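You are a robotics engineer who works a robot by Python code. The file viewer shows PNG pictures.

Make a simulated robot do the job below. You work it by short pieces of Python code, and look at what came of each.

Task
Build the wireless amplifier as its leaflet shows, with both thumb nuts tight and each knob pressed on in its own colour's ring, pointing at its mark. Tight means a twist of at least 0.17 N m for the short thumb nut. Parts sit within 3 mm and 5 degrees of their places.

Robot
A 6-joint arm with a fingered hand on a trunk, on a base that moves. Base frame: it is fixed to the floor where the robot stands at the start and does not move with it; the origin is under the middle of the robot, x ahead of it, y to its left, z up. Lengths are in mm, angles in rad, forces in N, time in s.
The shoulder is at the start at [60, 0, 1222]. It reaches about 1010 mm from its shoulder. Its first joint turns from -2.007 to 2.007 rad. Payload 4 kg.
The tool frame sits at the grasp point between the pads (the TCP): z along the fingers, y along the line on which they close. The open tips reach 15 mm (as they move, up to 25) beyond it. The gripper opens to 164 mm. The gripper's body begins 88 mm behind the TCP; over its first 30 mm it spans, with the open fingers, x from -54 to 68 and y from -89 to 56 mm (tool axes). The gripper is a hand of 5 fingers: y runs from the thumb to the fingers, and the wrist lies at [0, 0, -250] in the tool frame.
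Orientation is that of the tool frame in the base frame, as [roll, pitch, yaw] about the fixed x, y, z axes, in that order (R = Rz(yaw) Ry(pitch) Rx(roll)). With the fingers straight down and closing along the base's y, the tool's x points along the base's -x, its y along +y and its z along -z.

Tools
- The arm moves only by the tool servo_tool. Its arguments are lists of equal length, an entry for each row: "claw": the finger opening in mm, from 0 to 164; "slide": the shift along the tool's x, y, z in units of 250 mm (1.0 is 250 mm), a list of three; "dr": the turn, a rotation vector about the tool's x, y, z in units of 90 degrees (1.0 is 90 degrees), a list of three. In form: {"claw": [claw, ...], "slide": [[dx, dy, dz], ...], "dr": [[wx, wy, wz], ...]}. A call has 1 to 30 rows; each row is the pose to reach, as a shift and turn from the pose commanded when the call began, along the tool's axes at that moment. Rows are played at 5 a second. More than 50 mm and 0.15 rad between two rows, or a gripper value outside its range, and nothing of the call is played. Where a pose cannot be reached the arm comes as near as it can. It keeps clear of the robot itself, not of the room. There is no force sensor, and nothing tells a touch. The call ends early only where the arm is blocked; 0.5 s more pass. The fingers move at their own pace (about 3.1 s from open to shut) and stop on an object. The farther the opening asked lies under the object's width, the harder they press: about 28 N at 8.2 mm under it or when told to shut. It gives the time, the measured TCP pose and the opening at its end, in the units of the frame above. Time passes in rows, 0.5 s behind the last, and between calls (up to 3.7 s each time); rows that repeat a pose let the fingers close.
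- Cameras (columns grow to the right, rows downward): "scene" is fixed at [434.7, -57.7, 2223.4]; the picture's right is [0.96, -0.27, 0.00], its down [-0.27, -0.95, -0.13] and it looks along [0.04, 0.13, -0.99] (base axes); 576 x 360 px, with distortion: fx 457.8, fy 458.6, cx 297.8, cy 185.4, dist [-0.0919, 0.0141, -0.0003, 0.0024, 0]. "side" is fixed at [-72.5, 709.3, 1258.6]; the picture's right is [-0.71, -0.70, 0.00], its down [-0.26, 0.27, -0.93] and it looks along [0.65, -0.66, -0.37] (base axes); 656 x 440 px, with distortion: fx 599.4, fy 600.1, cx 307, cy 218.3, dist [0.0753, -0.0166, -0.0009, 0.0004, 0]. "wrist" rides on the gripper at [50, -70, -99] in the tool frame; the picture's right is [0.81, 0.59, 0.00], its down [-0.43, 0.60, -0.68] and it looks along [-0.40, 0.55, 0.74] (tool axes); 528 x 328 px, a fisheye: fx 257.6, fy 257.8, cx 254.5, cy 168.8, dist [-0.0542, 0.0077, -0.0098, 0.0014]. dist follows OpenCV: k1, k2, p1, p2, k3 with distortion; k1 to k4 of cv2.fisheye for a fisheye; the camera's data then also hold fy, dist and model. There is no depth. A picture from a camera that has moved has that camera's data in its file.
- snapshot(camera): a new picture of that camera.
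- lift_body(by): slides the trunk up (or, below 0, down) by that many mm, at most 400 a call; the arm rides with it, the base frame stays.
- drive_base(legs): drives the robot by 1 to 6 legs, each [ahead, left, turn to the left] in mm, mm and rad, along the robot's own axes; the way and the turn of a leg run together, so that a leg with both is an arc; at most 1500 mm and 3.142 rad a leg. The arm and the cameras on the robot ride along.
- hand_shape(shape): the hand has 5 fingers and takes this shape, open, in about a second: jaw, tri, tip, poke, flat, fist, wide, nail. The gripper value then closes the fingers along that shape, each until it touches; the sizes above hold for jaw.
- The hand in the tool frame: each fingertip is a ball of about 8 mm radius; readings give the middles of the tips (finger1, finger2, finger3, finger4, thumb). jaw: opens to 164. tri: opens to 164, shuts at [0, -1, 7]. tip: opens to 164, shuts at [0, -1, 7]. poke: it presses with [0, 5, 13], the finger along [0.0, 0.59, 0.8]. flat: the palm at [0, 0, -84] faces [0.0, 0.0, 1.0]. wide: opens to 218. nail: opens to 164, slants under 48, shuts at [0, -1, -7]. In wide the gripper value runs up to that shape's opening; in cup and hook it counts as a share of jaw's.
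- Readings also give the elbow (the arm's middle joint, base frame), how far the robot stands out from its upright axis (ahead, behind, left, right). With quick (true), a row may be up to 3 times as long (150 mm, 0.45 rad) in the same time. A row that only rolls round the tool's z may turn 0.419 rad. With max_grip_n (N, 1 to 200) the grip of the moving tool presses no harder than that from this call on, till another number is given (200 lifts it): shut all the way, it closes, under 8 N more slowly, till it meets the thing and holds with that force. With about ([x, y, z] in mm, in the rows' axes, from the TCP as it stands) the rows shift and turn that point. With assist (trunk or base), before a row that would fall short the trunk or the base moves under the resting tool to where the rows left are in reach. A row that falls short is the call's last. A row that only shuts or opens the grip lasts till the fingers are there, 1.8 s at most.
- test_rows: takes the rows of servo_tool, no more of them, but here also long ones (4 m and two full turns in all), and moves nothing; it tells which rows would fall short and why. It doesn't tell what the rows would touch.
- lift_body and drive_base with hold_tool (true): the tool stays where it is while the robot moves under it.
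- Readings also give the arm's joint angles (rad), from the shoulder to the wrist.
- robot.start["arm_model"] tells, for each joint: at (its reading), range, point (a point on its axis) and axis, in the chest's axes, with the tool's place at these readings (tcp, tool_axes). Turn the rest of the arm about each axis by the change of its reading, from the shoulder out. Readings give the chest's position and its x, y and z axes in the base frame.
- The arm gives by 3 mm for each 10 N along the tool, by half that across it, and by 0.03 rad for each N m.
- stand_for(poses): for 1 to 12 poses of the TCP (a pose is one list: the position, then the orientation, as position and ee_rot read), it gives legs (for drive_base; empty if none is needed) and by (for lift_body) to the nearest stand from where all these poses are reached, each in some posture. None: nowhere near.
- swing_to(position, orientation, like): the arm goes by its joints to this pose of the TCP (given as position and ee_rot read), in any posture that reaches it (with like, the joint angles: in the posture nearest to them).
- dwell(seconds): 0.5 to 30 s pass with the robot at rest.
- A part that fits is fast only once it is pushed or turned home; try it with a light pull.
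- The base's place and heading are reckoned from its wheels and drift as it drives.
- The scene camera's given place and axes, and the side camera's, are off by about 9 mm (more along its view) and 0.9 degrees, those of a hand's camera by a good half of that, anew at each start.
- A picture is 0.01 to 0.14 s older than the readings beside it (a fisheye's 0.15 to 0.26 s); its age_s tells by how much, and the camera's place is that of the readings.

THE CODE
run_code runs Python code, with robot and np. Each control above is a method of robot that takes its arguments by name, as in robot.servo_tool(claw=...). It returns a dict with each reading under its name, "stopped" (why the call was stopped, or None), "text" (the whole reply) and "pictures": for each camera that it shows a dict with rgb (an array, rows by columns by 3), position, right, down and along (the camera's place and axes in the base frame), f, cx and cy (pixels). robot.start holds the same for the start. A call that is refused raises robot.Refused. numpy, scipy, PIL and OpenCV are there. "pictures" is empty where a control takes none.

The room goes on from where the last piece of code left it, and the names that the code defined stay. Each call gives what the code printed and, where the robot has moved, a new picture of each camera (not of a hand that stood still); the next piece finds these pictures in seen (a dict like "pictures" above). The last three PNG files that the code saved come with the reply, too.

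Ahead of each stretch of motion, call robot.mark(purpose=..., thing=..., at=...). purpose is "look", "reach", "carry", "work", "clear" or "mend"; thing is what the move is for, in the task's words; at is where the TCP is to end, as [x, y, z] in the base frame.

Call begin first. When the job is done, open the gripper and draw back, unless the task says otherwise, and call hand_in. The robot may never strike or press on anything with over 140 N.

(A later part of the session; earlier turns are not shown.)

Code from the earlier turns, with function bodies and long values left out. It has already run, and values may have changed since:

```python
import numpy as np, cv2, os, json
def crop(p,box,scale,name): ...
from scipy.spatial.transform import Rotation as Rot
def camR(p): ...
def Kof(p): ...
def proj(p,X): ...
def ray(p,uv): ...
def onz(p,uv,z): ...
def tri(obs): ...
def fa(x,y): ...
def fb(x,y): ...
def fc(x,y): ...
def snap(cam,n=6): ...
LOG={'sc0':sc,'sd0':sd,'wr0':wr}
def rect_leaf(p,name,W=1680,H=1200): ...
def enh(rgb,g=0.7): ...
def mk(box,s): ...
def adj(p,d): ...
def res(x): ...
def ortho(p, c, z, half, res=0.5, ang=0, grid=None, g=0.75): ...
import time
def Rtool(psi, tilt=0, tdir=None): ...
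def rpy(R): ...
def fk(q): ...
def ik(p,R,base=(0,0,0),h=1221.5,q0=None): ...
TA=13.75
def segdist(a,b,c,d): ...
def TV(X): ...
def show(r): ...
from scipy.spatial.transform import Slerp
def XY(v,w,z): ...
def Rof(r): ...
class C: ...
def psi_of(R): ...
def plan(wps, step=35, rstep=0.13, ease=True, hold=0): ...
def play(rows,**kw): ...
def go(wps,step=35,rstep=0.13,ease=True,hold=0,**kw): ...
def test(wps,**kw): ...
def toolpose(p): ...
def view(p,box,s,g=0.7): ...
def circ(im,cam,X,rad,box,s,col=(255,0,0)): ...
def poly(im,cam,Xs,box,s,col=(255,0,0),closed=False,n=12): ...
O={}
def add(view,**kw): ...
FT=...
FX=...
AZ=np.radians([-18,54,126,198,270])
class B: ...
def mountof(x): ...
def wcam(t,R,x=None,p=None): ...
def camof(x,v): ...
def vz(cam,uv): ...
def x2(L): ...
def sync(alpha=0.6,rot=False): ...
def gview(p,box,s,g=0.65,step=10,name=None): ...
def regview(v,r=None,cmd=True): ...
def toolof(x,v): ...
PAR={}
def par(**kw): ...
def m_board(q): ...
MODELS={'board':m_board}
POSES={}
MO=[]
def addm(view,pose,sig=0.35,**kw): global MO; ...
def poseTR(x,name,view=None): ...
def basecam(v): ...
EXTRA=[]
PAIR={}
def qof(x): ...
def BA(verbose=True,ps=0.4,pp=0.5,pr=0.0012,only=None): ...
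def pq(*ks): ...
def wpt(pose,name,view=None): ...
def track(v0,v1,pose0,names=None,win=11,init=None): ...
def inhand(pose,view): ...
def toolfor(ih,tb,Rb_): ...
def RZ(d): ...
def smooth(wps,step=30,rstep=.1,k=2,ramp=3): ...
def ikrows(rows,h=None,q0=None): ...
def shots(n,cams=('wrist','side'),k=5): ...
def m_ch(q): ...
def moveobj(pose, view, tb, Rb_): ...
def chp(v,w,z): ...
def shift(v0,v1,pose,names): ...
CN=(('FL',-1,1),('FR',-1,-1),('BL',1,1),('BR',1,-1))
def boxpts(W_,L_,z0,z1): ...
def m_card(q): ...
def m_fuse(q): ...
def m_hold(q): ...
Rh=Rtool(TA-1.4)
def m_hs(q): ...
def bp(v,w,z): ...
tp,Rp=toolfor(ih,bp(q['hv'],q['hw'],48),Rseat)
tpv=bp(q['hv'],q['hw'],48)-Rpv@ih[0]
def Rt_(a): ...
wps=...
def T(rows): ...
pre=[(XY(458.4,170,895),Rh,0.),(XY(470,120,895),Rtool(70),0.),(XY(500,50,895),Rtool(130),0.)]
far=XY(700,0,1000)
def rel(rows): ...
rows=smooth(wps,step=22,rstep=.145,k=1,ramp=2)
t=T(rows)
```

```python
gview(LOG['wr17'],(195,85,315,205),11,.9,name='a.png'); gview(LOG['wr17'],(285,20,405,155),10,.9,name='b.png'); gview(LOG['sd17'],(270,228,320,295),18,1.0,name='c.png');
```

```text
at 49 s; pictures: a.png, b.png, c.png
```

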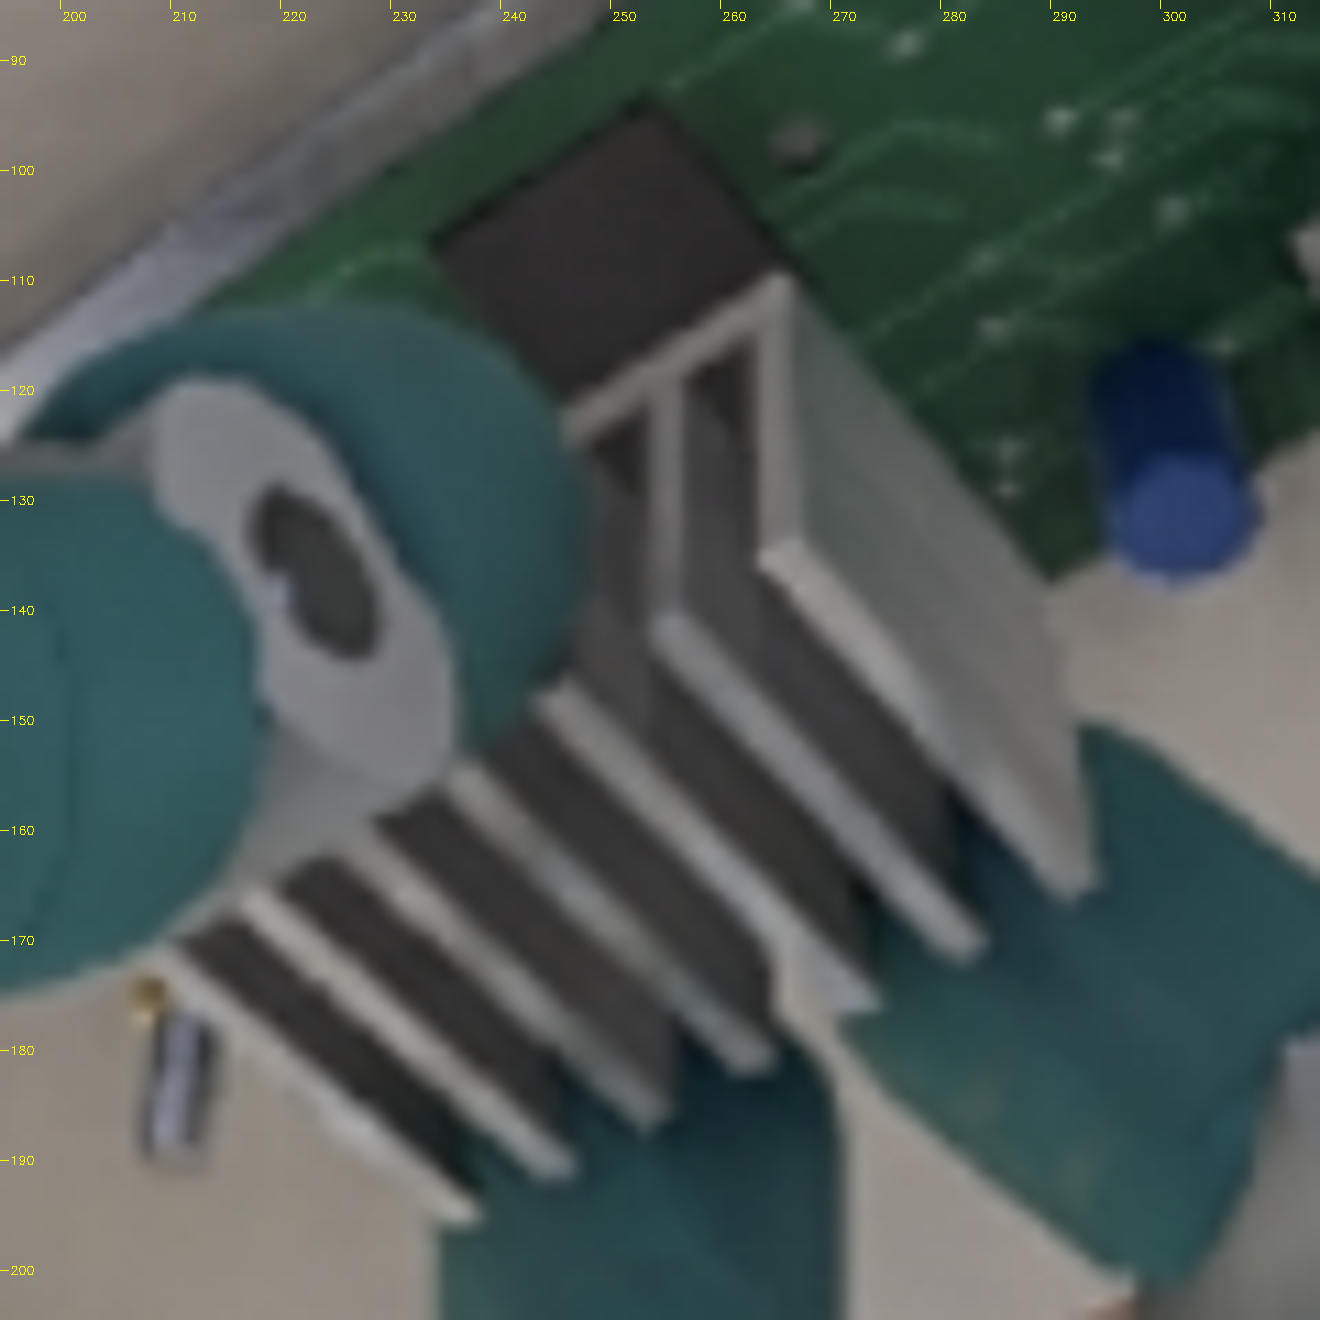

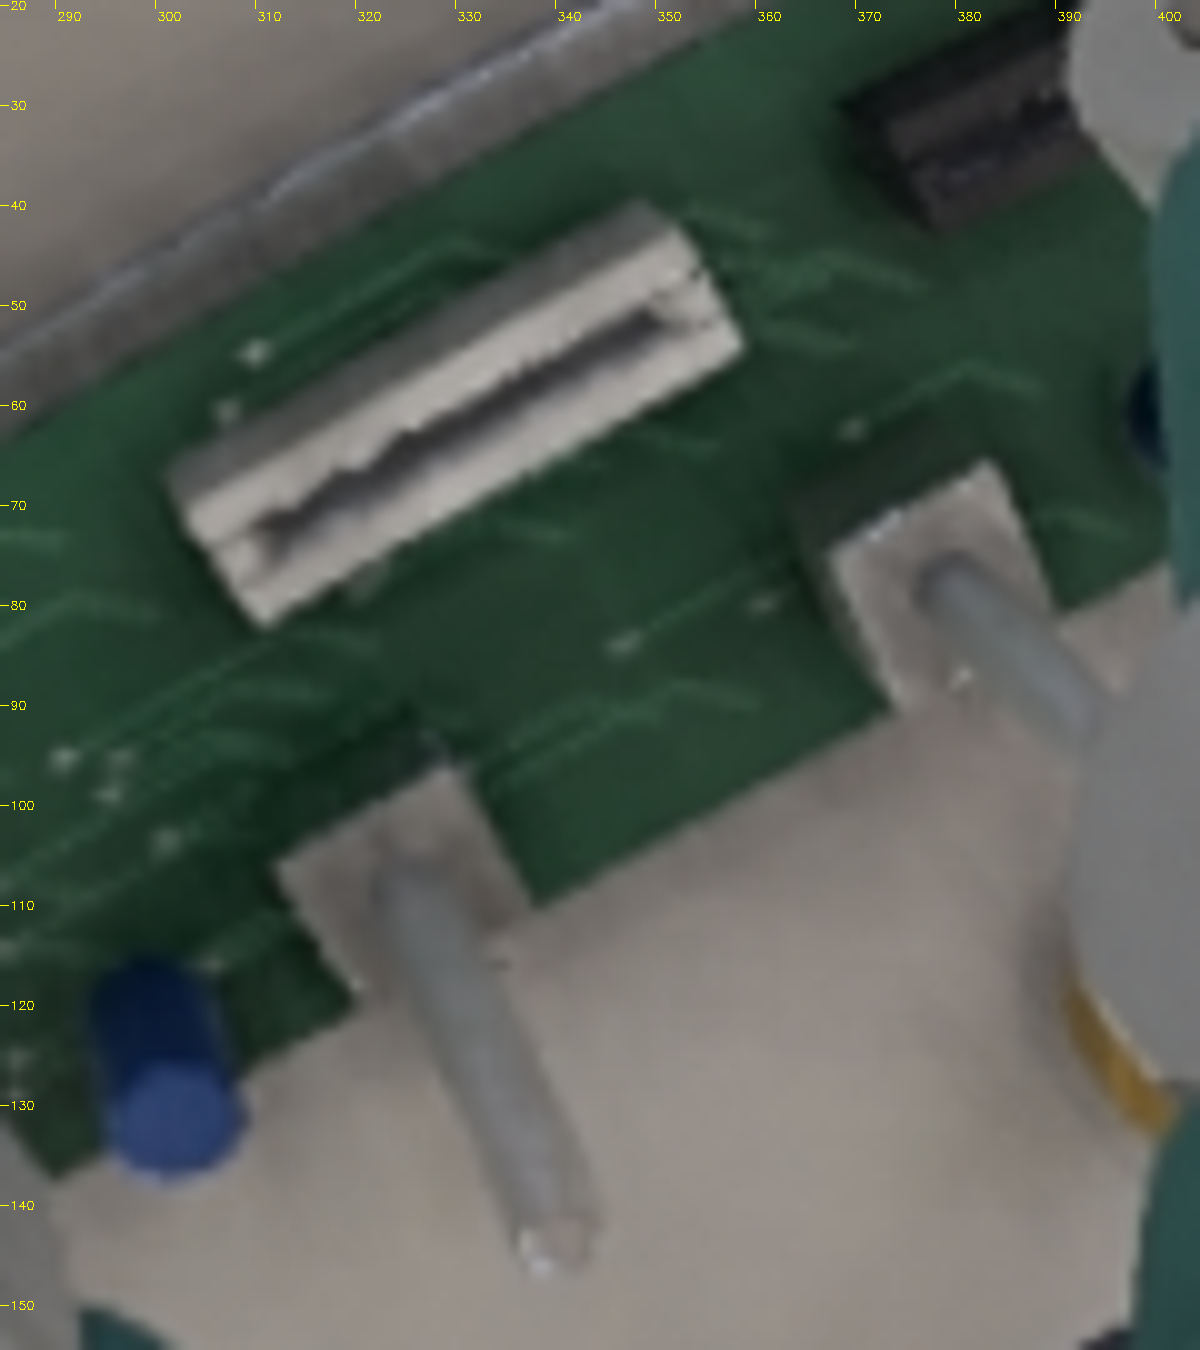

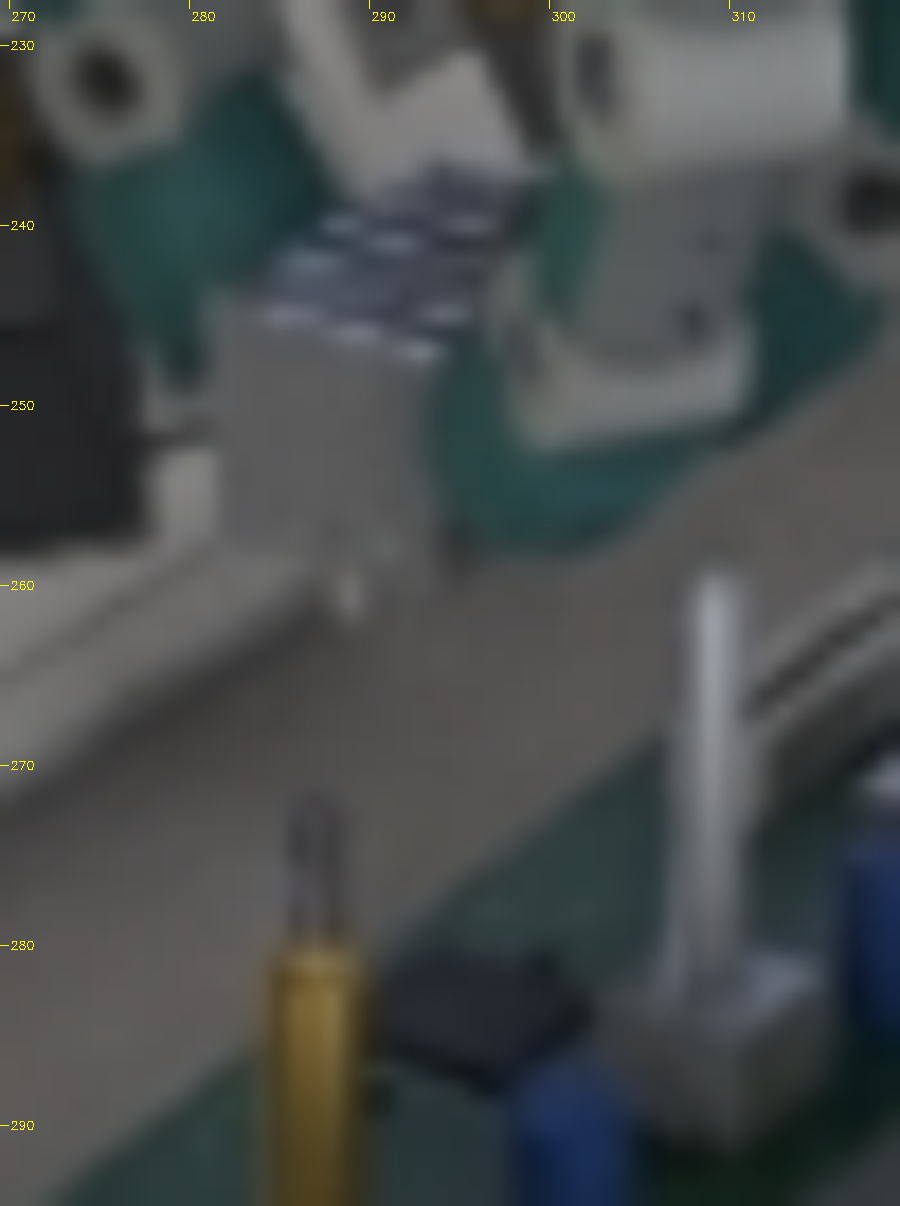

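```python
par(chs=(8,1.5),chh=(2,1))
_mb=m_board
def m_board2(q):
    d=_mb(q)
    for n,a,b in CN: d['ch'+n]=(q['hv']+a*q['chs'],q['hw']+b*q['chs'],q['chh']); d['k0'+n]=(q['kv']+a*q['kW'],q['kw']+b*q['kL'],0); d['f0'+n]=(q['fv']+a*q['fW'],q['fw']+b*q['fL'],0)
    return d
MODELS['board']=m_board2
POSES['hs2']=dict(model='hs',prior=[524,8,858,0,0,180],sig=[10,10,10,10,10,10])
g=mk((195,85),11)
addm('wr17','hs2',F6=g(776,548),B6=g(1083,894),F5=g(664,622),B5=g(972,955),F4=g(549,692),B4=g(866,1012),F3=g(450,768),B3=g(760,1069),B2=g(657,1124),F1=g(244,895),B1=g(563,1173),F0=g(158,952),B0=g(468,1223),bFL=g(788,268))
addm('wr17','bs',pinR=g(801,147),c2=g(1184,520),chBL=g(434,255),chBR=g(653,106)); addm('wr17','ch',topL=g(172,1166))
g=mk((285,20),10)
addm('wr17','bs',kBL=g(183,519),kBR=g(679,224),kFR=g(749,349),kFL=g(263,632),k0BL=g(163,472),k0BR=g(640,198),p2BL=g(272,868),p2BR=g(452,764),p3BL=g(828,560),p3BR=g(988,457),sh2=g(556,1245))
addm('wr17','bs',sig=.6,fBL=g(884,125),fFL=g(943,238),f0BL=g(836,102))
addm('wr6','b1',sig=.5,chFL=mk((255,0),8)(706,706),chBL=mk((255,0),8)(848,872)); addm('wr9','b4',sig=.5,chFL=mk((255,0),9)(782,795),chBL=mk((255,0),9)(916,956))
g=mk((150,0),5.5); addm('wr14','bs',sig=.5,chFL=g(947,410),chBL=g(1018,497),chBR=g(917,568))
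g=mk((270,228),18); addm('sd17','hs2',sig=.5,tFR=g(205,295),tBR=g(435,360),bFR=g(215,548),pinR=g(350,625)); addm('sd17','bs',sig=.5,pinL=g(378,1098))
t0=time.time(); BA(verbose=['wr17','sd17']); print(time.time()-t0); pq('sL','sW','sH','spin','hv','hw','hp','chs','chh','kv','kw','kh','kL','kW','fv','fw','fh','fL','fW')
print(TV(wpt('hs2','pinR')),TV(wpt('bs','pinL')),TV(wpt('hs2','pinL')),TV(wpt('bs','pinR')))
print(TV(toolof(B.x,'wr17')[0])); ih=inhand('hs2','wr17'); print(ih[0],Rot.from_matrix(ih[1]).as_euler('xyz',degrees=True))
```

```text
wr17 hs2 rms 0.32 {'F0': [-0.9, 0.0], 'bFL': [-0.0, 0.8]} d [ 0.61 -0.2  -0.35] [ 0.01 -0.    0.01]
wr17 bs rms 0.46 {'kFL': [-0.9, -0.2], 'k0BL': [-0.7, 0.3], 'p3BR': [0.8, 0.4], 'sh2': [1.1, -0.4], 'fFL': [-1.0, -0.7]} d [ 0.61 -0.2  -0.35] [ 0.01 -0.    0.01]
wr17 ch rms 0.24 {} d [ 0.61 -0.2  -0.35] [ 0.01 -0.    0.01]
sd17 hs2 rms 0.29 {'tFR': [0.0, 0.7]} d [  4.61  -3.73 -11.81] [-0.25  0.28 -0.36]
sd17 bs rms 0.18 {} d [  4.61  -3.73 -11.81] [-0.25  0.28 -0.36]
mount [-0.85  2.45 10.27] [-0.2   0.47  0.19] +- [0.39 0.53 1.08] [0.08 0.07 0.1 ]
b0 [ 856.13 -122.67  808.24    0.05   -0.06    2.28] +- [0.52 0.48 1.4  0.15 0.18 0.13]
b1 [ 856.75 -122.21  810.72    0.2     1.21    2.26] +- [0.66 0.6  1.22 0.17 0.23 0.17]
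b2 [ 854.7  -124.51  840.91   -2.89    6.9    -0.45] +- [0.67 0.6  1.23 0.24 0.33 0.21]
b3 [ 854.53 -124.12  839.68   -2.7     7.34    1.23] +- [0.68 0.6  1.22 0.26 0.37 0.21]
ch [510.46 -34.35 802.56   0.     0.    -0.03] +- [0.43 0.34 1.16 0.02 0.02 0.12]
b4 [511.19 -32.53 880.61  -0.72   6.98  -2.03] +- [0.48 0.4  1.11 0.16 0.24 0.17]
b5 [510.75 -34.48 862.    -0.28   0.88  -0.96] +- [0.48 0.43 1.13 0.16 0.25 0.17]
b6 [509.78 -34.59 847.1    0.13   0.78   0.08] +- [0.5  0.4  1.13 0.22 0.32 0.22]
bs [511.06 -34.06 809.91  -0.02   0.04  -0.15] +- [0.43 0.32 1.1  0.08 0.1  0.13]
hs0 [456.64 171.01 811.25   0.01  -0.89  -1.46] +- [0.65 0.6  1.29 0.27 0.68 0.3 ]
cd0 [457.62 222.17 831.61  -0.11   0.02  -1.02] +- [0.65 0.59 1.29 0.31 0.3  0.54]
fu0 [458.02 274.23 823.54   0.06  -0.1   -1.21] +- [0.67 0.6  1.25 0.3  0.32 0.71]
ho0 [457.42 221.85 801.51  -0.02  -0.1   -1.08] +- [0.71 0.69 1.32 0.25 0.31 0.25]
hs1 [458.58 169.45 812.34  -1.55  -2.17  -1.23] +- [0.7  0.67 1.31 0.43 0.5  0.34]
hs2 [528.19   6.21 858.28   0.39  -1.66 181.14] +- [0.54 0.45 1.18 0.46 0.52 0.32]
55.47993755340576
{'sL': (18.06, 0.11), 'sW': (10.86, 0.08), 'sH': (21.36, 0.34), 'spin': (6.76, 0.96), 'hv': (12.06, 0.12), 'hw': (44.15, 0.13), 'hp': (14.05, 0.07), 'chs': (8.73, 0.11), 'chh': (1.83, 0.25), 'kv': (13.95, 0.18), 'kw': (-19.95, 0.15), 'kh': (8.05, 0.28), 'kL': (19.28, 0.12), 'kW': (4.75, 0.1), 'fv': (14.15, 0.36), 'fw': (-66.5, 0.57), 'fh': (7.76, 0.53), 'fL': (11.39, 0.46), 'fW': (3.91, 0.3)}
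[[527.71  20.2  851.42]] [[523.27  24.11 809.89]] [[528.28  -7.89 851.62]] [[523.2   -3.98 809.89]]
[[526.29   6.33 880.17]]
[ 0.14 -1.85 21.9 ] [-179.49    1.81   88.15]
at 49 s; pictures: none, as the robot has not moved
```

```python
import inspect
# fold old in-hand epochs into the priors, to keep the fit small
for k in list(PAR):
    if k in('bL','bW','hs','pv','ps','pv2','pw2','ph','sh','ch','c1v','c1w','c2v','c2w','c3v','c3w','hv','hw','hp','chs','chh'): PAR[k]=(float(B.q[k]),max(.25,1.5*float(B.sg['#'+k][0])))
for pn in('b1','b2','b3','b4','b5','b6'):
    POSES.pop(pn)
MO[:]=[m for m in MO if m[1] in POSES]
FTW=5.
def resfun(x,views,names,grp,byv,ps,pp,pr,rep=False):
    r=[]; cs={v:camof(x,v) for v in views}; q=qof(x); mods={k:f(q) for k,f in MODELS.items()}
    for v in views:
        if byv[v]:
            e=proj(cs[v],[x['P'+k] for k in byv[v]])-np.array([O[k][v] for k in byv[v]]); r.append(e.ravel()/ps)
        if v in('sc','sd'): r+=[x[v][:3]/8,x[v][3:]/.011]
        else: r+=[x[v][:3]/(pp*LOOSE.get(v,1)),x[v][3:]/(pr*LOOSE.get(v,1))]
    for (v,pn),ms in grp.items():
        t,R=poseTR(x,pn,PAIR.get(v,v)); M=mods[POSES[pn]['model']]
        e=proj(cs[basecam(v)],np.array([M[m[2]] for m in ms],float)@R.T+t)-np.array([m[3] for m in ms]); r.append((e/np.array([m[4] for m in ms])[:,None]).ravel())
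        if rep and (rep is True or v in rep): print(v,pn,'rms %.2f'%np.sqrt((e**2).mean()),{m[2]:a.round(1).tolist() for m,a in zip(ms,e) if np.abs(a).max()>.7},'d',x[basecam(v)][:3],x[basecam(v)][3:]*57.3)
    ring=lambda a,b:np.c_[a*np.cos(AZ),a*np.sin(AZ),np.full(5,b)]
    if 'wr0' in views and 'wr3' in views:
        ct=wcam(np.zeros(3),np.eye(3),x)
        for v,(a,b) in(('wr0',x['ft'][:2]),('wr3',x['ft'][2:])):
            e=proj(ct,ring(a,b)[list(FT[v])])-np.array(list(FT[v].values())); r.append(e.ravel()/FTW)
        for c,v,d in FX:
            t,R=toolof(x,v); e=proj(cs[c],t+ring(*x['ft'][:2])[list(d)]@R.T)-np.array(list(d.values())); r.append(e.ravel()/1.2)
    r+=[x['mount'][:3]/5,x['mount'][3:]/.007,x['drive']/[4,4,.008],(x['ft']-[90,7,28,7])/[2,1,2,2]]
    r.append([(x['#'+k][0]-a)/b for k,(a,b) in PAR.items()])
    for k,d in POSES.items(): r.append((x['@'+k]-d['prior'])/np.array(d['sig']))
    for f in EXTRA: r.append(f(x,cs,q))
    return np.concatenate(r)
LOOSE={'wr13':2}
def BA(verbose=True,ps=0.4,pp=0.55,pr=0.0013,only=None,showposes=None):
    allv=sorted({v for o in O.values() for v in o}|{'sc','sd'}|{basecam(m[0]) for m in MO}|set(PAIR.values()))
    x0={'mount':np.zeros(6),'drive':np.zeros(3),'ft':np.array([90,7,28,7.])}
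    for v in allv: x0[v]=np.zeros(6)
    for k,(a,b) in PAR.items(): x0['#'+k]=np.array([float(a)])
    for k,d in POSES.items(): x0['@'+k]=np.array(d['prior'],float)
    for k in x0:
        if k in B.x: x0[k]=B.x[k].copy()
    cs={v:camof(x0,v) for v in allv}
    names=[k for k,o in O.items() if len(o)>=2]
    for k in names: x0['P'+k]=B.x['P'+k] if 'P'+k in B.x else tri([(cs[v],uv) for v,uv in O[k].items()])[0]
    keys=list(x0) if only is None else [k for k in x0 if k in only]
    sz=np.cumsum([0]+[len(x0[k]) for k in keys])
    def unp(z):
        x=dict(x0); x.update({k:z[sz[i]:sz[i+1]] for i,k in enumerate(keys)}); return x
    byv={v:[k for k in names if v in O[k]] for v in allv}
    grp={}
    for m in MO: grp.setdefault((m[0],m[1]),[]).append(m)
    res=lambda z,rep=False:resfun(unp(z),allv,names,grp,byv,ps,pp,pr,rep)
    z=np.concatenate([x0[k] for k in keys]); r0=res(z)
    # robust Gauss-Newton with grouped finite differences
    pat=[]
    for i in range(len(keys)):
        zz=z.copy(); zz[sz[i]:sz[i+1]]+=1e-3*np.random.uniform(.5,1,sz[i+1]-sz[i]); pat.append(np.abs(res(zz)-r0)>1e-12)
    groups=[]
    for i in np.argsort([-p.sum() for p in pat]):
        for gq in groups:
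            if not(gq[1]&pat[i]).any(): gq[0].append(i); gq[1]|=pat[i]; break
        else: groups.append([[i],pat[i].copy()])
    for it in range(8):
        r0=res(z); J=np.zeros((len(r0),len(z)))
        for ids,_ in groups:
            for j in range(max(sz[i+1]-sz[i] for i in ids)):
                zz=z.copy(); act=[i for i in ids if sz[i]+j<sz[i+1]]
                for i in act: zz[sz[i]+j]+=1e-5
                d=(res(zz)-r0)/1e-5
                for i in act: J[pat[i],sz[i]+j]=d[pat[i]]
        dz=np.zeros(len(z))
        for k in range(8):
            w=1/np.sqrt(1+((r0+J@dz)/1.5)**2); H=J.T@(J*w[:,None]); dz=-np.linalg.solve(H,J.T@(w*r0))
        z=z+dz
        if np.abs(dz).max()<.02: break
    B.x=unp(z); B.P={k:B.x['P'+k] for k in names}; B.cam={v:camof(B.x,v) for v in allv}; B.q=qof(B.x)
    sd_=np.sqrt(np.diag(np.linalg.inv(H))); B.sg={k:sd_[sz[i]:sz[i+1]] for i,k in enumerate(keys)}
    if verbose:
        res(z,verbose)
        if 'mount' in B.sg: print('mount',B.x['mount'][:3],B.x['mount'][3:]*57.3,'+-',B.sg['mount'][:3],B.sg['mount'][3:]*57.3)
        for k in POSES:
            if '@'+k in B.sg and (showposes is None or k in showposes): print(k,B.x['@'+k],'+-',B.sg['@'+k])
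t0=time.time(); BA(verbose=['wr17','sd17','wr14','wr15']); print(time.time()-t0)
print(TV(wpt('hs2','pinR')),TV(wpt('bs','pinL')),TV(wpt('hs2','pinL')),TV(wpt('bs','pinR')))
print(TV(toolof(B.x,'wr17')[0])); ih=inhand('hs2','wr17'); print(ih[0],Rot.from_matrix(ih[1]).as_euler('xyz',degrees=True))
```

```text
wr14 bs rms 0.30 {'p1FR': [-0.8, -0.4]} d [ 0.08 -0.5  -1.75] [ 0.02 -0.03 -0.01]
wr14 ch rms 0.09 {} d [ 0.08 -0.5  -1.75] [ 0.02 -0.03 -0.01]
wr15 hs0 rms 0.28 {} d [ 0.13 -0.33  0.15] [-0.01  0.02  0.01]
wr15 cd0 rms 0.20 {} d [ 0.13 -0.33  0.15] [-0.01  0.02  0.01]
wr15 fu0 rms 0.53 {'tFL': [1.2, 0.5]} d [ 0.13 -0.33  0.15] [-0.01  0.02  0.01]
wr15 ho0 rms 0.12 {} d [ 0.13 -0.33  0.15] [-0.01  0.02  0.01]
wr17 hs2 rms 0.31 {'F0': [-0.9, 0.0], 'bFL': [-0.0, 0.7]} d [ 0.43 -0.09 -0.39] [ 0.02 -0.    0.  ]
wr17 bs rms 0.41 {'kFL': [-0.9, -0.2], 'p3BR': [0.7, 0.4], 'sh2': [0.9, -0.4]} d [ 0.43 -0.09 -0.39] [ 0.02 -0.    0.  ]
wr17 ch rms 0.22 {} d [ 0.43 -0.09 -0.39] [ 0.02 -0.    0.  ]
sd17 hs2 rms 0.28 {} d [  4.02  -3.03 -12.41] [-0.29  0.29 -0.35]
sd17 bs rms 0.16 {} d [  4.02  -3.03 -12.41] [-0.29  0.29 -0.35]
mount [-0.63  2.31 10.61] [-0.18  0.43  0.18] +- [0.4  0.4  1.09] [0.07 0.07 0.09]
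b0 [ 855.95 -122.65  807.86    0.01   -0.1     2.3 ] +- [0.45 0.45 1.23 0.13 0.16 0.12]
ch [510.36 -34.29 801.85   0.01   0.    -0.03] +- [0.33 0.32 1.13 0.02 0.02 0.11]
bs [510.9  -33.99 809.3   -0.03   0.05  -0.11] +- [0.32 0.3  1.09 0.07 0.09 0.12]
hs0 [456.52 171.01 810.26  -0.    -0.76  -1.48] +- [0.5  0.53 1.22 0.25 0.34 0.26]
cd0 [457.48 222.33 830.79  -0.11   0.03  -0.98] +- [0.54 0.53 1.24 0.29 0.29 0.52]
fu0 [457.86 274.47 822.66   0.06  -0.11  -1.14] +- [0.56 0.52 1.21 0.28 0.3  0.64]
ho0 [457.29 221.94 800.59  -0.03  -0.11  -1.06] +- [0.6  0.62 1.27 0.24 0.29 0.23]
hs1 [458.48 169.51 811.46  -1.6   -2.16  -1.23] +- [0.59 0.64 1.25 0.38 0.44 0.29]
hs2 [528.05   6.29 857.6    0.37  -1.59 181.16] +- [0.4  0.39 1.15 0.4  0.43 0.28]
1.4665110111236572
[[527.58  20.33 850.75]] [[523.15  24.26 809.25]] [[528.15  -7.85 850.93]] [[523.09  -3.94 809.27]]
[[526.13   6.48 880.13]]
[ 0.22 -1.87 22.53] [-179.51    1.74   88.13]
at 49 s; pictures: none, as the robot has not moved
```

```python
q=B.q; Rseat=RZ(TA+B.x['@bs'][5]+180)
p1,R1=moveobj('hs2','wr17',bp(q['hv'],q['hw'],46),Rseat); p2=p1+[0,0,-35]
ikrows([(p1,R1,0),(p2,R1,0),(p2+[0,0,-12],R1,0)])
rows=[((C.p+p1)/2,Slerp([0,1],Rot.from_matrix([C.R,R1]))(.5).as_matrix(),0.),(p1,R1,0.)]+[(p1+[0,0,-d],R1,0.) for d in(3,8,14,20,26,31,35)]
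print(T(rows))
robot.mark(purpose='carry',thing='heat sink',at=list(p2))
r=play(rows); print(r['fingertips']); shots(18)
gview(LOG['wr18'],(195,90,320,225),10,.9,name='a.png'); gview(LOG['wr18'],(280,20,405,190),8,.9,name='b.png'); gview(LOG['sd18'],(270,240,330,305),18,.9,name='c.png');
```

```text
[520.  11. 877.] [-0.47  0.99  0.    2.32 -0.   -0.19 -2.88] 0.0
[520.  11. 842.] [-0.47  1.1  -0.    2.24 -0.   -0.23 -2.88] 0.0
[520.  11. 830.] [-0.47  1.14 -0.    2.22 -0.   -0.24 -2.88] 0.0
every row is in reach
t 50.8 cmd [520.12  10.89 841.84] psi -168.0 | err [ 1.45 -0.25  1.66] rot [-0.01  0.23  0.04] w 19.7 q [-0.468, 1.094, 0.0, 2.248, -0.01, -0.225, -2.878] chest z 1369.9
[[100.1, -33.0, 0.1], [10.3, 13.4, 6.8], [-11.0, 13.7, 6.0], [-88.9, -29.0, 5.0], [0.1, -18.3, 7.6]]
at 51 s; pictures: scene, wrist, side, a.png, b.png, c.png
```

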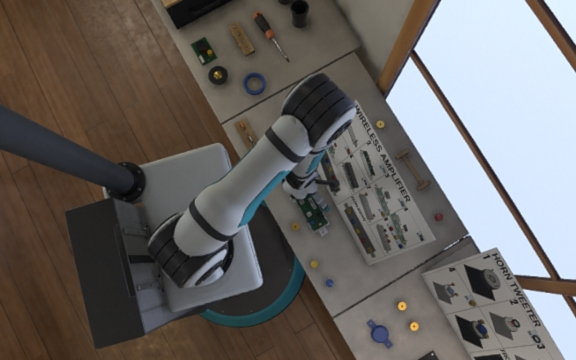

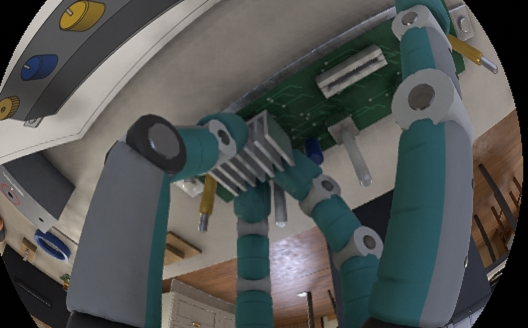

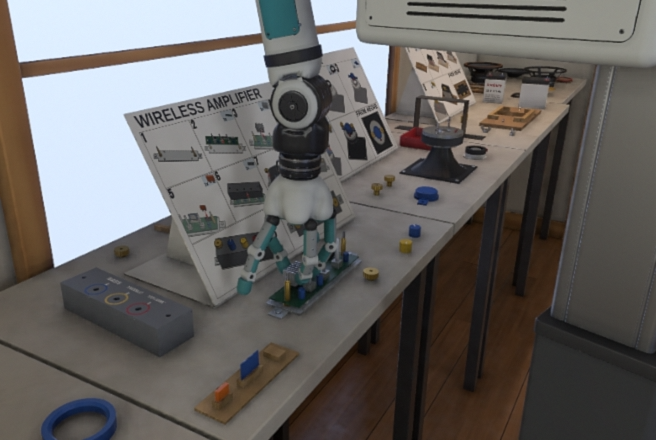

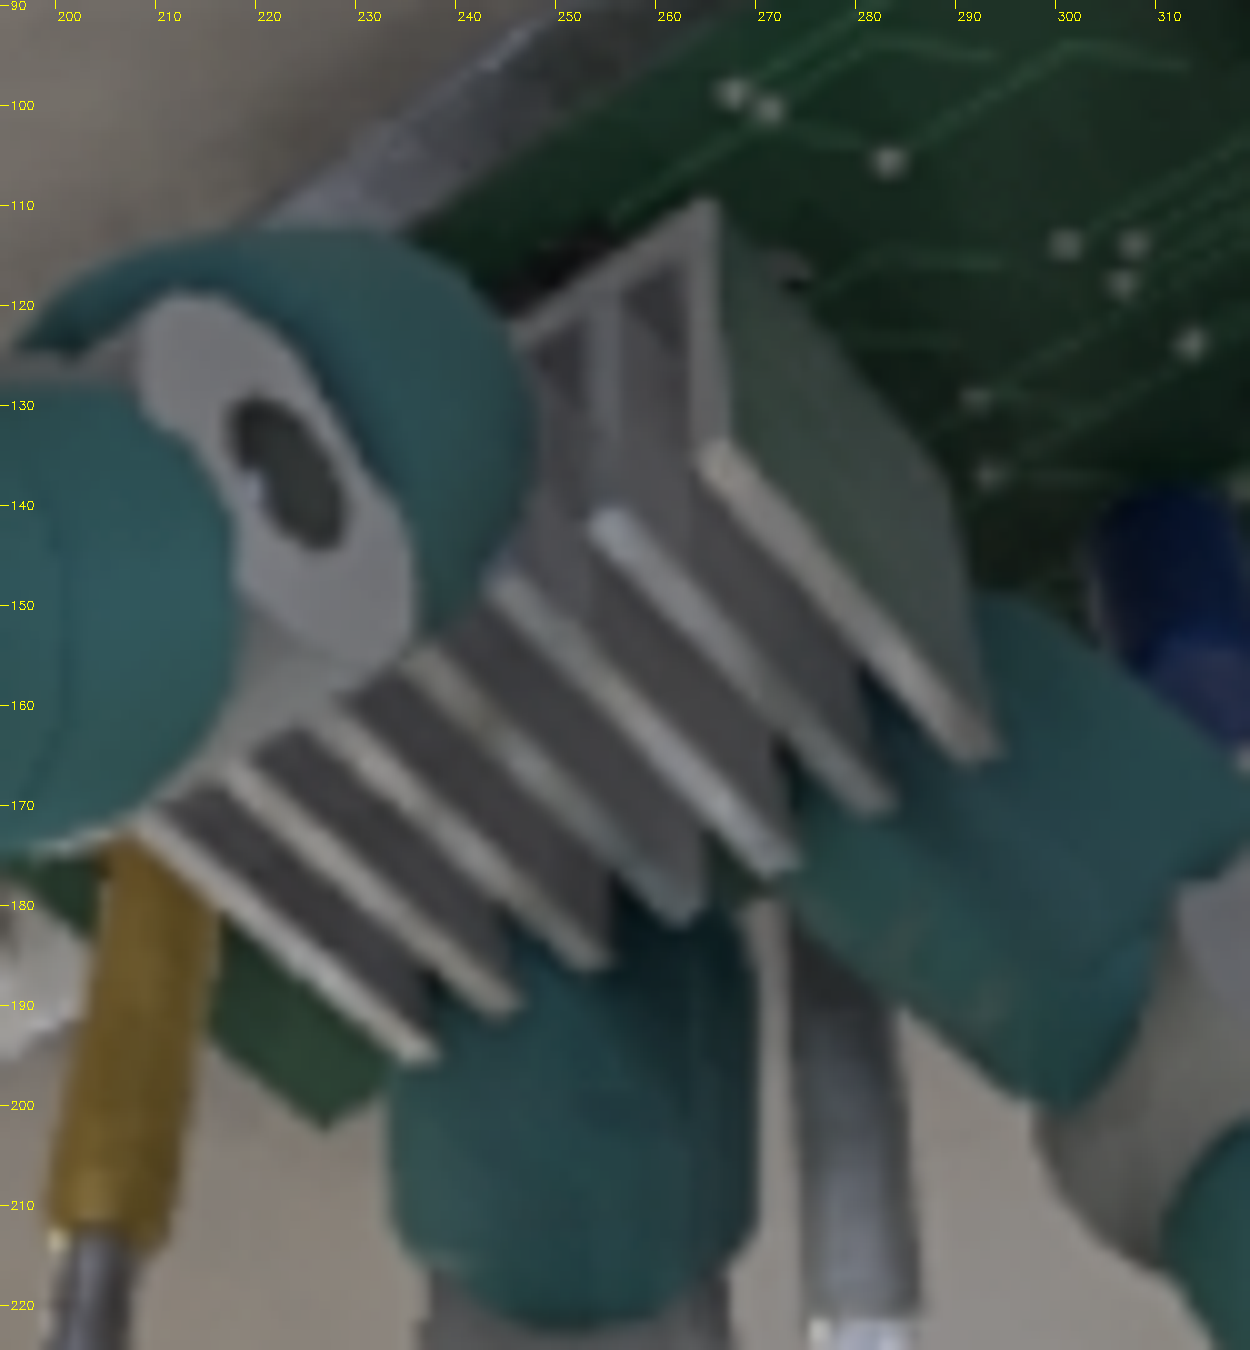

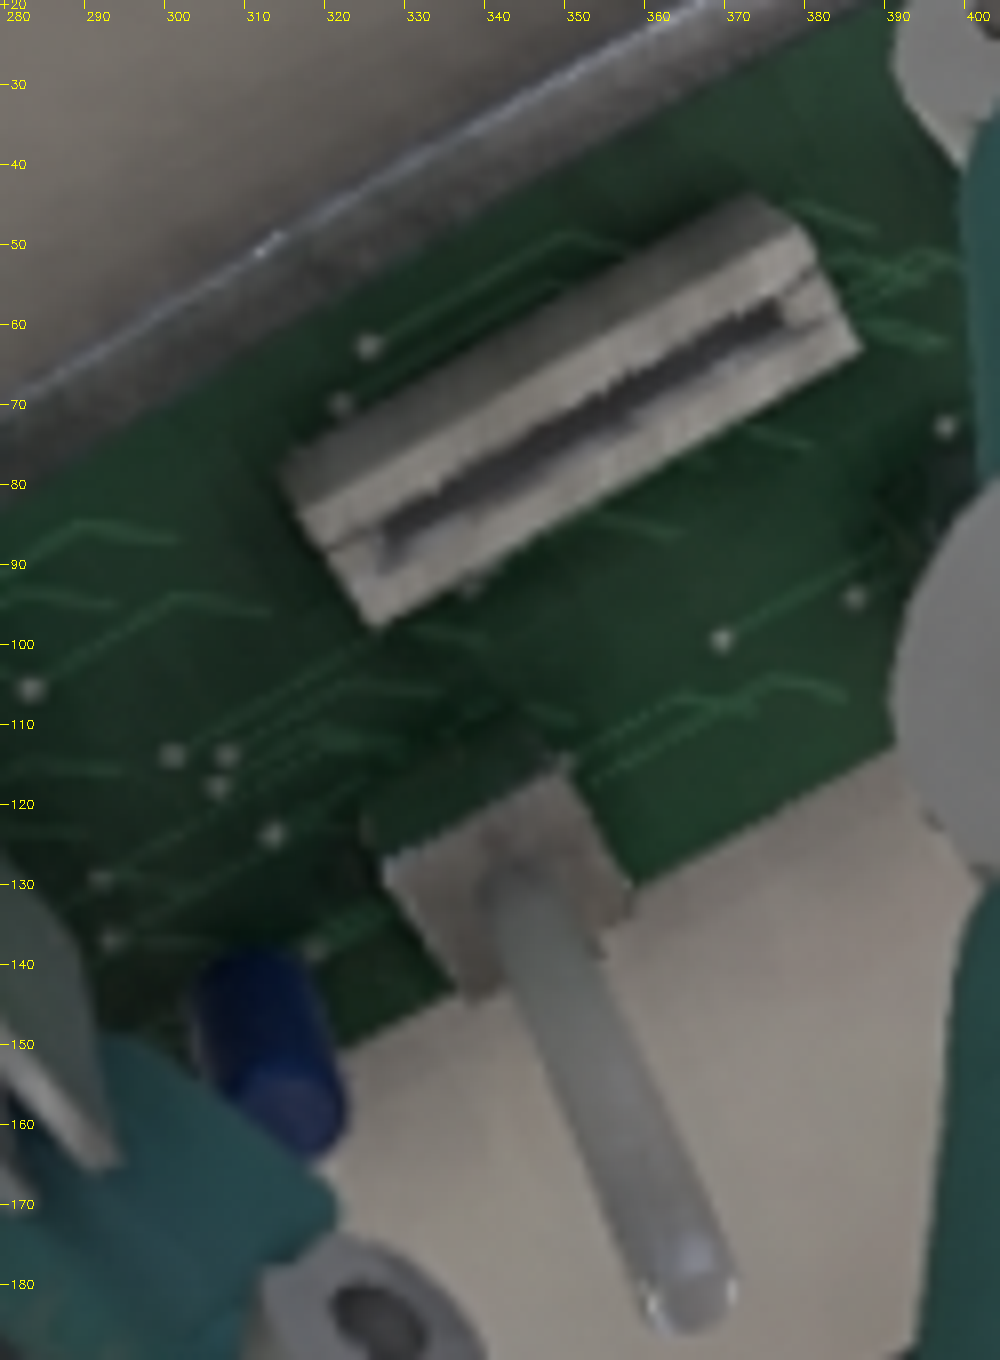

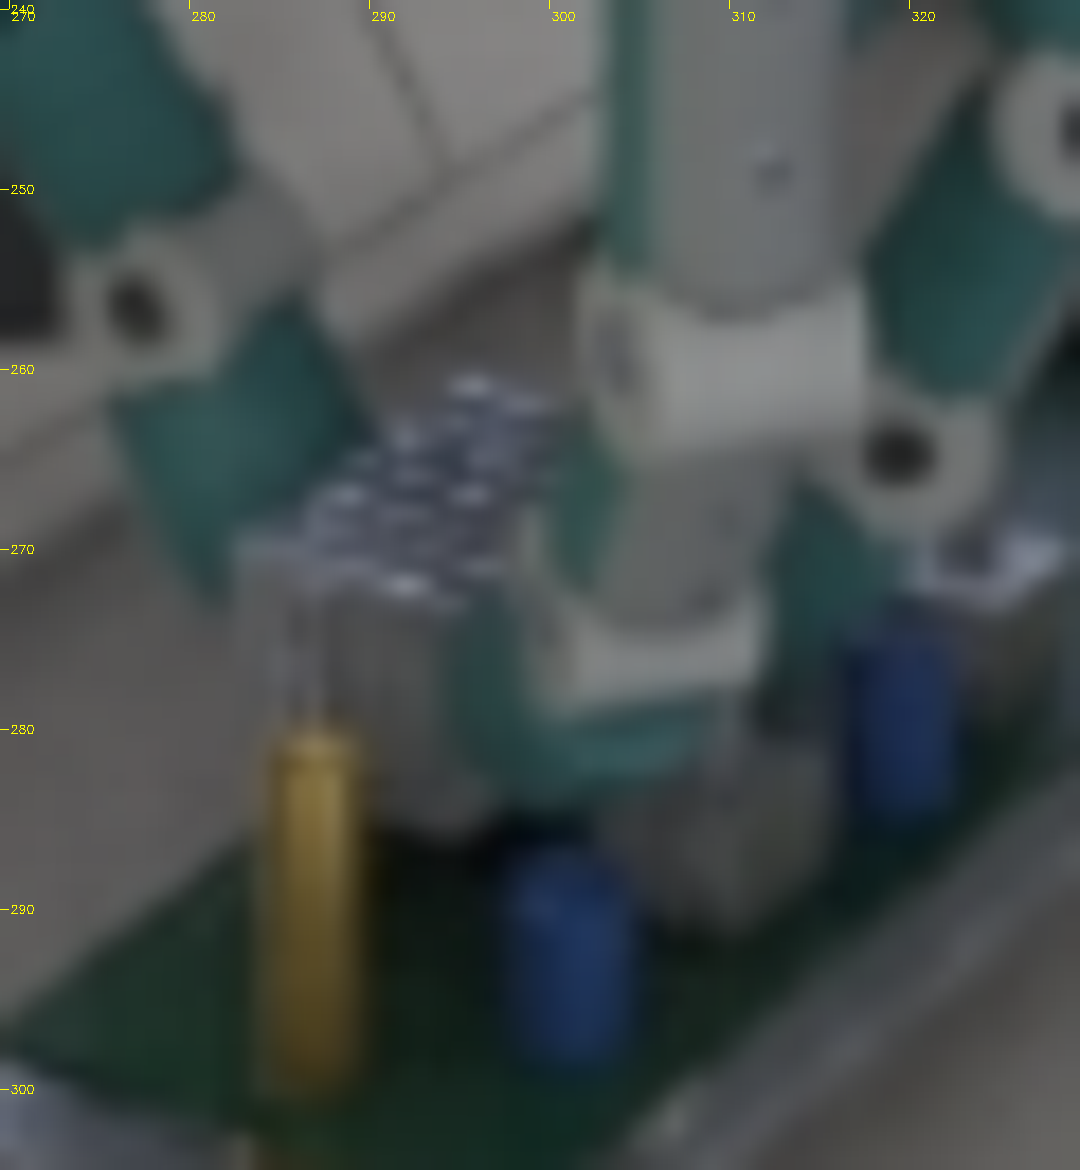

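```python
VIA='abcdefghijkl'
g=mk((195,90),10); g2=mk((280,20),8)
v18=dict(va=g(733,94),vb=g(769,109),vc=g(888,160),vd=g(1066,245),ve=g(1134,245),vf=g(1123,284),vg=g(1191,344),vh=g(978,397),vi=g(991,474),vj=g2(369,346),vk=g2(723,639),vl=g2(855,598))
a5=mk((130,20),5.5); a11=mk((195,85),11); a10=mk((285,20),10)
v17=dict(va=a5(741,350),vb=a5(758,356),vc=a11(906,44),vd=a11(1060,119),ve=a11(1125,119),vf=a11(1110,157),vg=a11(1173,209),vh=a11(986,257),vi=a11(996,330),vj=a10(256,352),vk=a10(623,645),vl=a10(762,604))
a=mk((150,0),5.5); v14=dict(va=a(868,612),vb=a(853,609),vc=a(809,594),vd=a(739,567),ve=a(711,571),vf=a(713,552),vg=a(682,530),vh=a(767,497),vi=a(757,465))
tb,Rb_=poseTR(B.x,'bs')
for k,uv in v17.items():
    X=Rb_.T@(onz(B.cam['wr17'],uv,tb[2])[0]-tb); PAR[k+'v']=(X[0],3); PAR[k+'w']=(X[1],3)
def m_board3(q):
    d=m_board2(q)
    for c in VIA: d['v'+c]=(q['v'+c+'v'],q['v'+c+'w'],0)
    return d
MODELS['board']=m_board3
addm('wr18','bs',sig=.25,**v18); addm('wr17','bs',sig=.25,**v17); addm('wr14','bs',sig=.3,**v14)
addm('wr18','bs',FL=g(327,1134),kBL=g2(294,512),kBR=g2(799,226),kFR=g2(864,348),kFL=g2(374,630),k0BL=g2(277,468),k0BR=g2(756,193),p2BL=g2(380,872),p2BR=g2(564,763),sh2=g2(692,1302))
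POSES['hs3']=dict(model='hs',prior=[523,10,820,0,0,180],sig=[10,10,10,10,10,10])
addm('wr18','hs3',F6=g(709,448),B6=g(988,762),F5=g(603,515),B5=g(884,812),F4=g(502,580),B4=g(785,871),F3=g(414,654),B3=g(692,922),B2=g(598,967),F1=g(222,766),B1=g(511,1014),F0=g(140,818),B0=g(427,1060),bFL=g(716,195))
g=mk((270,240),18); addm('sd18','hs3',sig=.5,tFR=g(232,540),tBR=g(455,608),tFL=g(465,375),bBR=g(455,845))
BA(verbose=['wr17','wr18','sd18','wr14'],showposes=['bs','hs2','hs3'])
print(TV(wpt('hs3','pinR')),TV(wpt('bs','pinL')),TV(wpt('hs3','pinL')),TV(wpt('bs','pinR')))
print(TV(toolof(B.x,'wr18')[0])); ih=inhand('hs3','wr18'); print(ih[0],Rot.from_matrix(ih[1]).as_euler('xyz',degrees=True))
```

```text
wr14 bs rms 0.29 {'c2': [-0.3, 0.7], 'p1FR': [-0.8, -0.3], 'chBL': [-0.4, 0.7]} d [ 0.07 -0.44 -1.81] [ 0.02 -0.02 -0.01]
wr14 ch rms 0.11 {} d [ 0.07 -0.44 -1.81] [ 0.02 -0.02 -0.01]
wr17 hs2 rms 0.29 {'F0': [-0.9, 0.0]} d [ 0.69 -0.19 -0.34] [ 0.03 -0.01  0.02]
wr17 bs rms 0.31 {'p3BR': [0.7, 0.4], 'sh2': [0.9, -0.5]} d [ 0.69 -0.19 -0.34] [ 0.03 -0.01  0.02]
wr17 ch rms 0.26 {} d [ 0.69 -0.19 -0.34] [ 0.03 -0.01  0.02]
wr18 bs rms 0.22 {'p2BR': [-0.2, 0.7]} d [-0.14  0.08 -0.11] [-0.02 -0.01 -0.01]
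wr18 hs3 rms 0.34 {'F3': [-1.0, -0.9]} d [-0.14  0.08 -0.11] [-0.02 -0.01 -0.01]
sd18 hs3 rms 0.31 {} d [  4.16  -2.99 -12.51] [-0.29  0.29 -0.36]
mount [-0.68  2.37 10.54] [-0.16  0.44  0.18] +- [0.33 0.34 1.08] [0.07 0.06 0.09]
bs [510.92 -34.09 809.37  -0.04   0.06  -0.12] +- [0.27 0.25 1.08 0.07 0.09 0.11]
hs2 [528.16   6.22 857.33   0.43  -1.65 181.24] +- [0.36 0.35 1.13 0.39 0.41 0.27]
hs3 [522.77  10.91 819.17  -0.03   0.09 180.13] +- [0.34 0.33 1.13 0.38 0.43 0.27]
[[522.75  25.01 812.67]] [[523.2   24.22 809.31]] [[522.81  -3.19 812.65]] [[523.14  -3.98 809.34]]
[[520.49  10.76 842.28]]
[-0.05 -1.71 23.15] [-179.66    1.3    88.2 ]
at 51 s; pictures: none, as the robot has not moved
```

```python
q=B.q; Rseat=RZ(TA+B.x['@bs'][5]+180)
p1,R1=moveobj('hs3','wr18',bp(q['hv'],q['hw'],9.3),Rseat)
robot.mark(purpose='work',thing='heat sink',at=list(p1+[0,0,-7.4]))
r=play([(p1+[0,0,-d],R1,0.) for d in(0,0,1.5,3,4.5,6,7.4)]); shots(19)
HN=['F6','B6','F5','B5','B4','B3','B2','F1','B1','B0']
shift('wr18','wr19','hs3',HN)
gview(LOG['wr19'],(195,90,320,225),10,.7,name='a.png'); gview(LOG['sd19'],(270,240,330,305),18,.7,name='c.png');
```

```text
t 52.7 cmd [520.57  10.13 833.9 ] psi -168.3 | err [-0.36 -2.14  4.2 ] rot [-0.08  0.6  -0.17] w 20.6 q [-0.464, 1.107, 0.0, 2.234, -0.007, -0.218, -2.875] chest z 1370.6
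lost B4 0.84
{'F6': [-1.1, -0.2], 'B6': [-0.4, 0.4], 'F5': [-0.7, -0.1], 'B5': [-0.9, 0.3], 'B3': [-0.9, 0.1], 'B2': [-0.4, 0.4], 'F1': [-0.6, 0.0], 'B1': [-0.5, 0.3], 'B0': [-0.7, -0.0]}
at 53 s; pictures: scene, wrist, side, a.png, c.png
```

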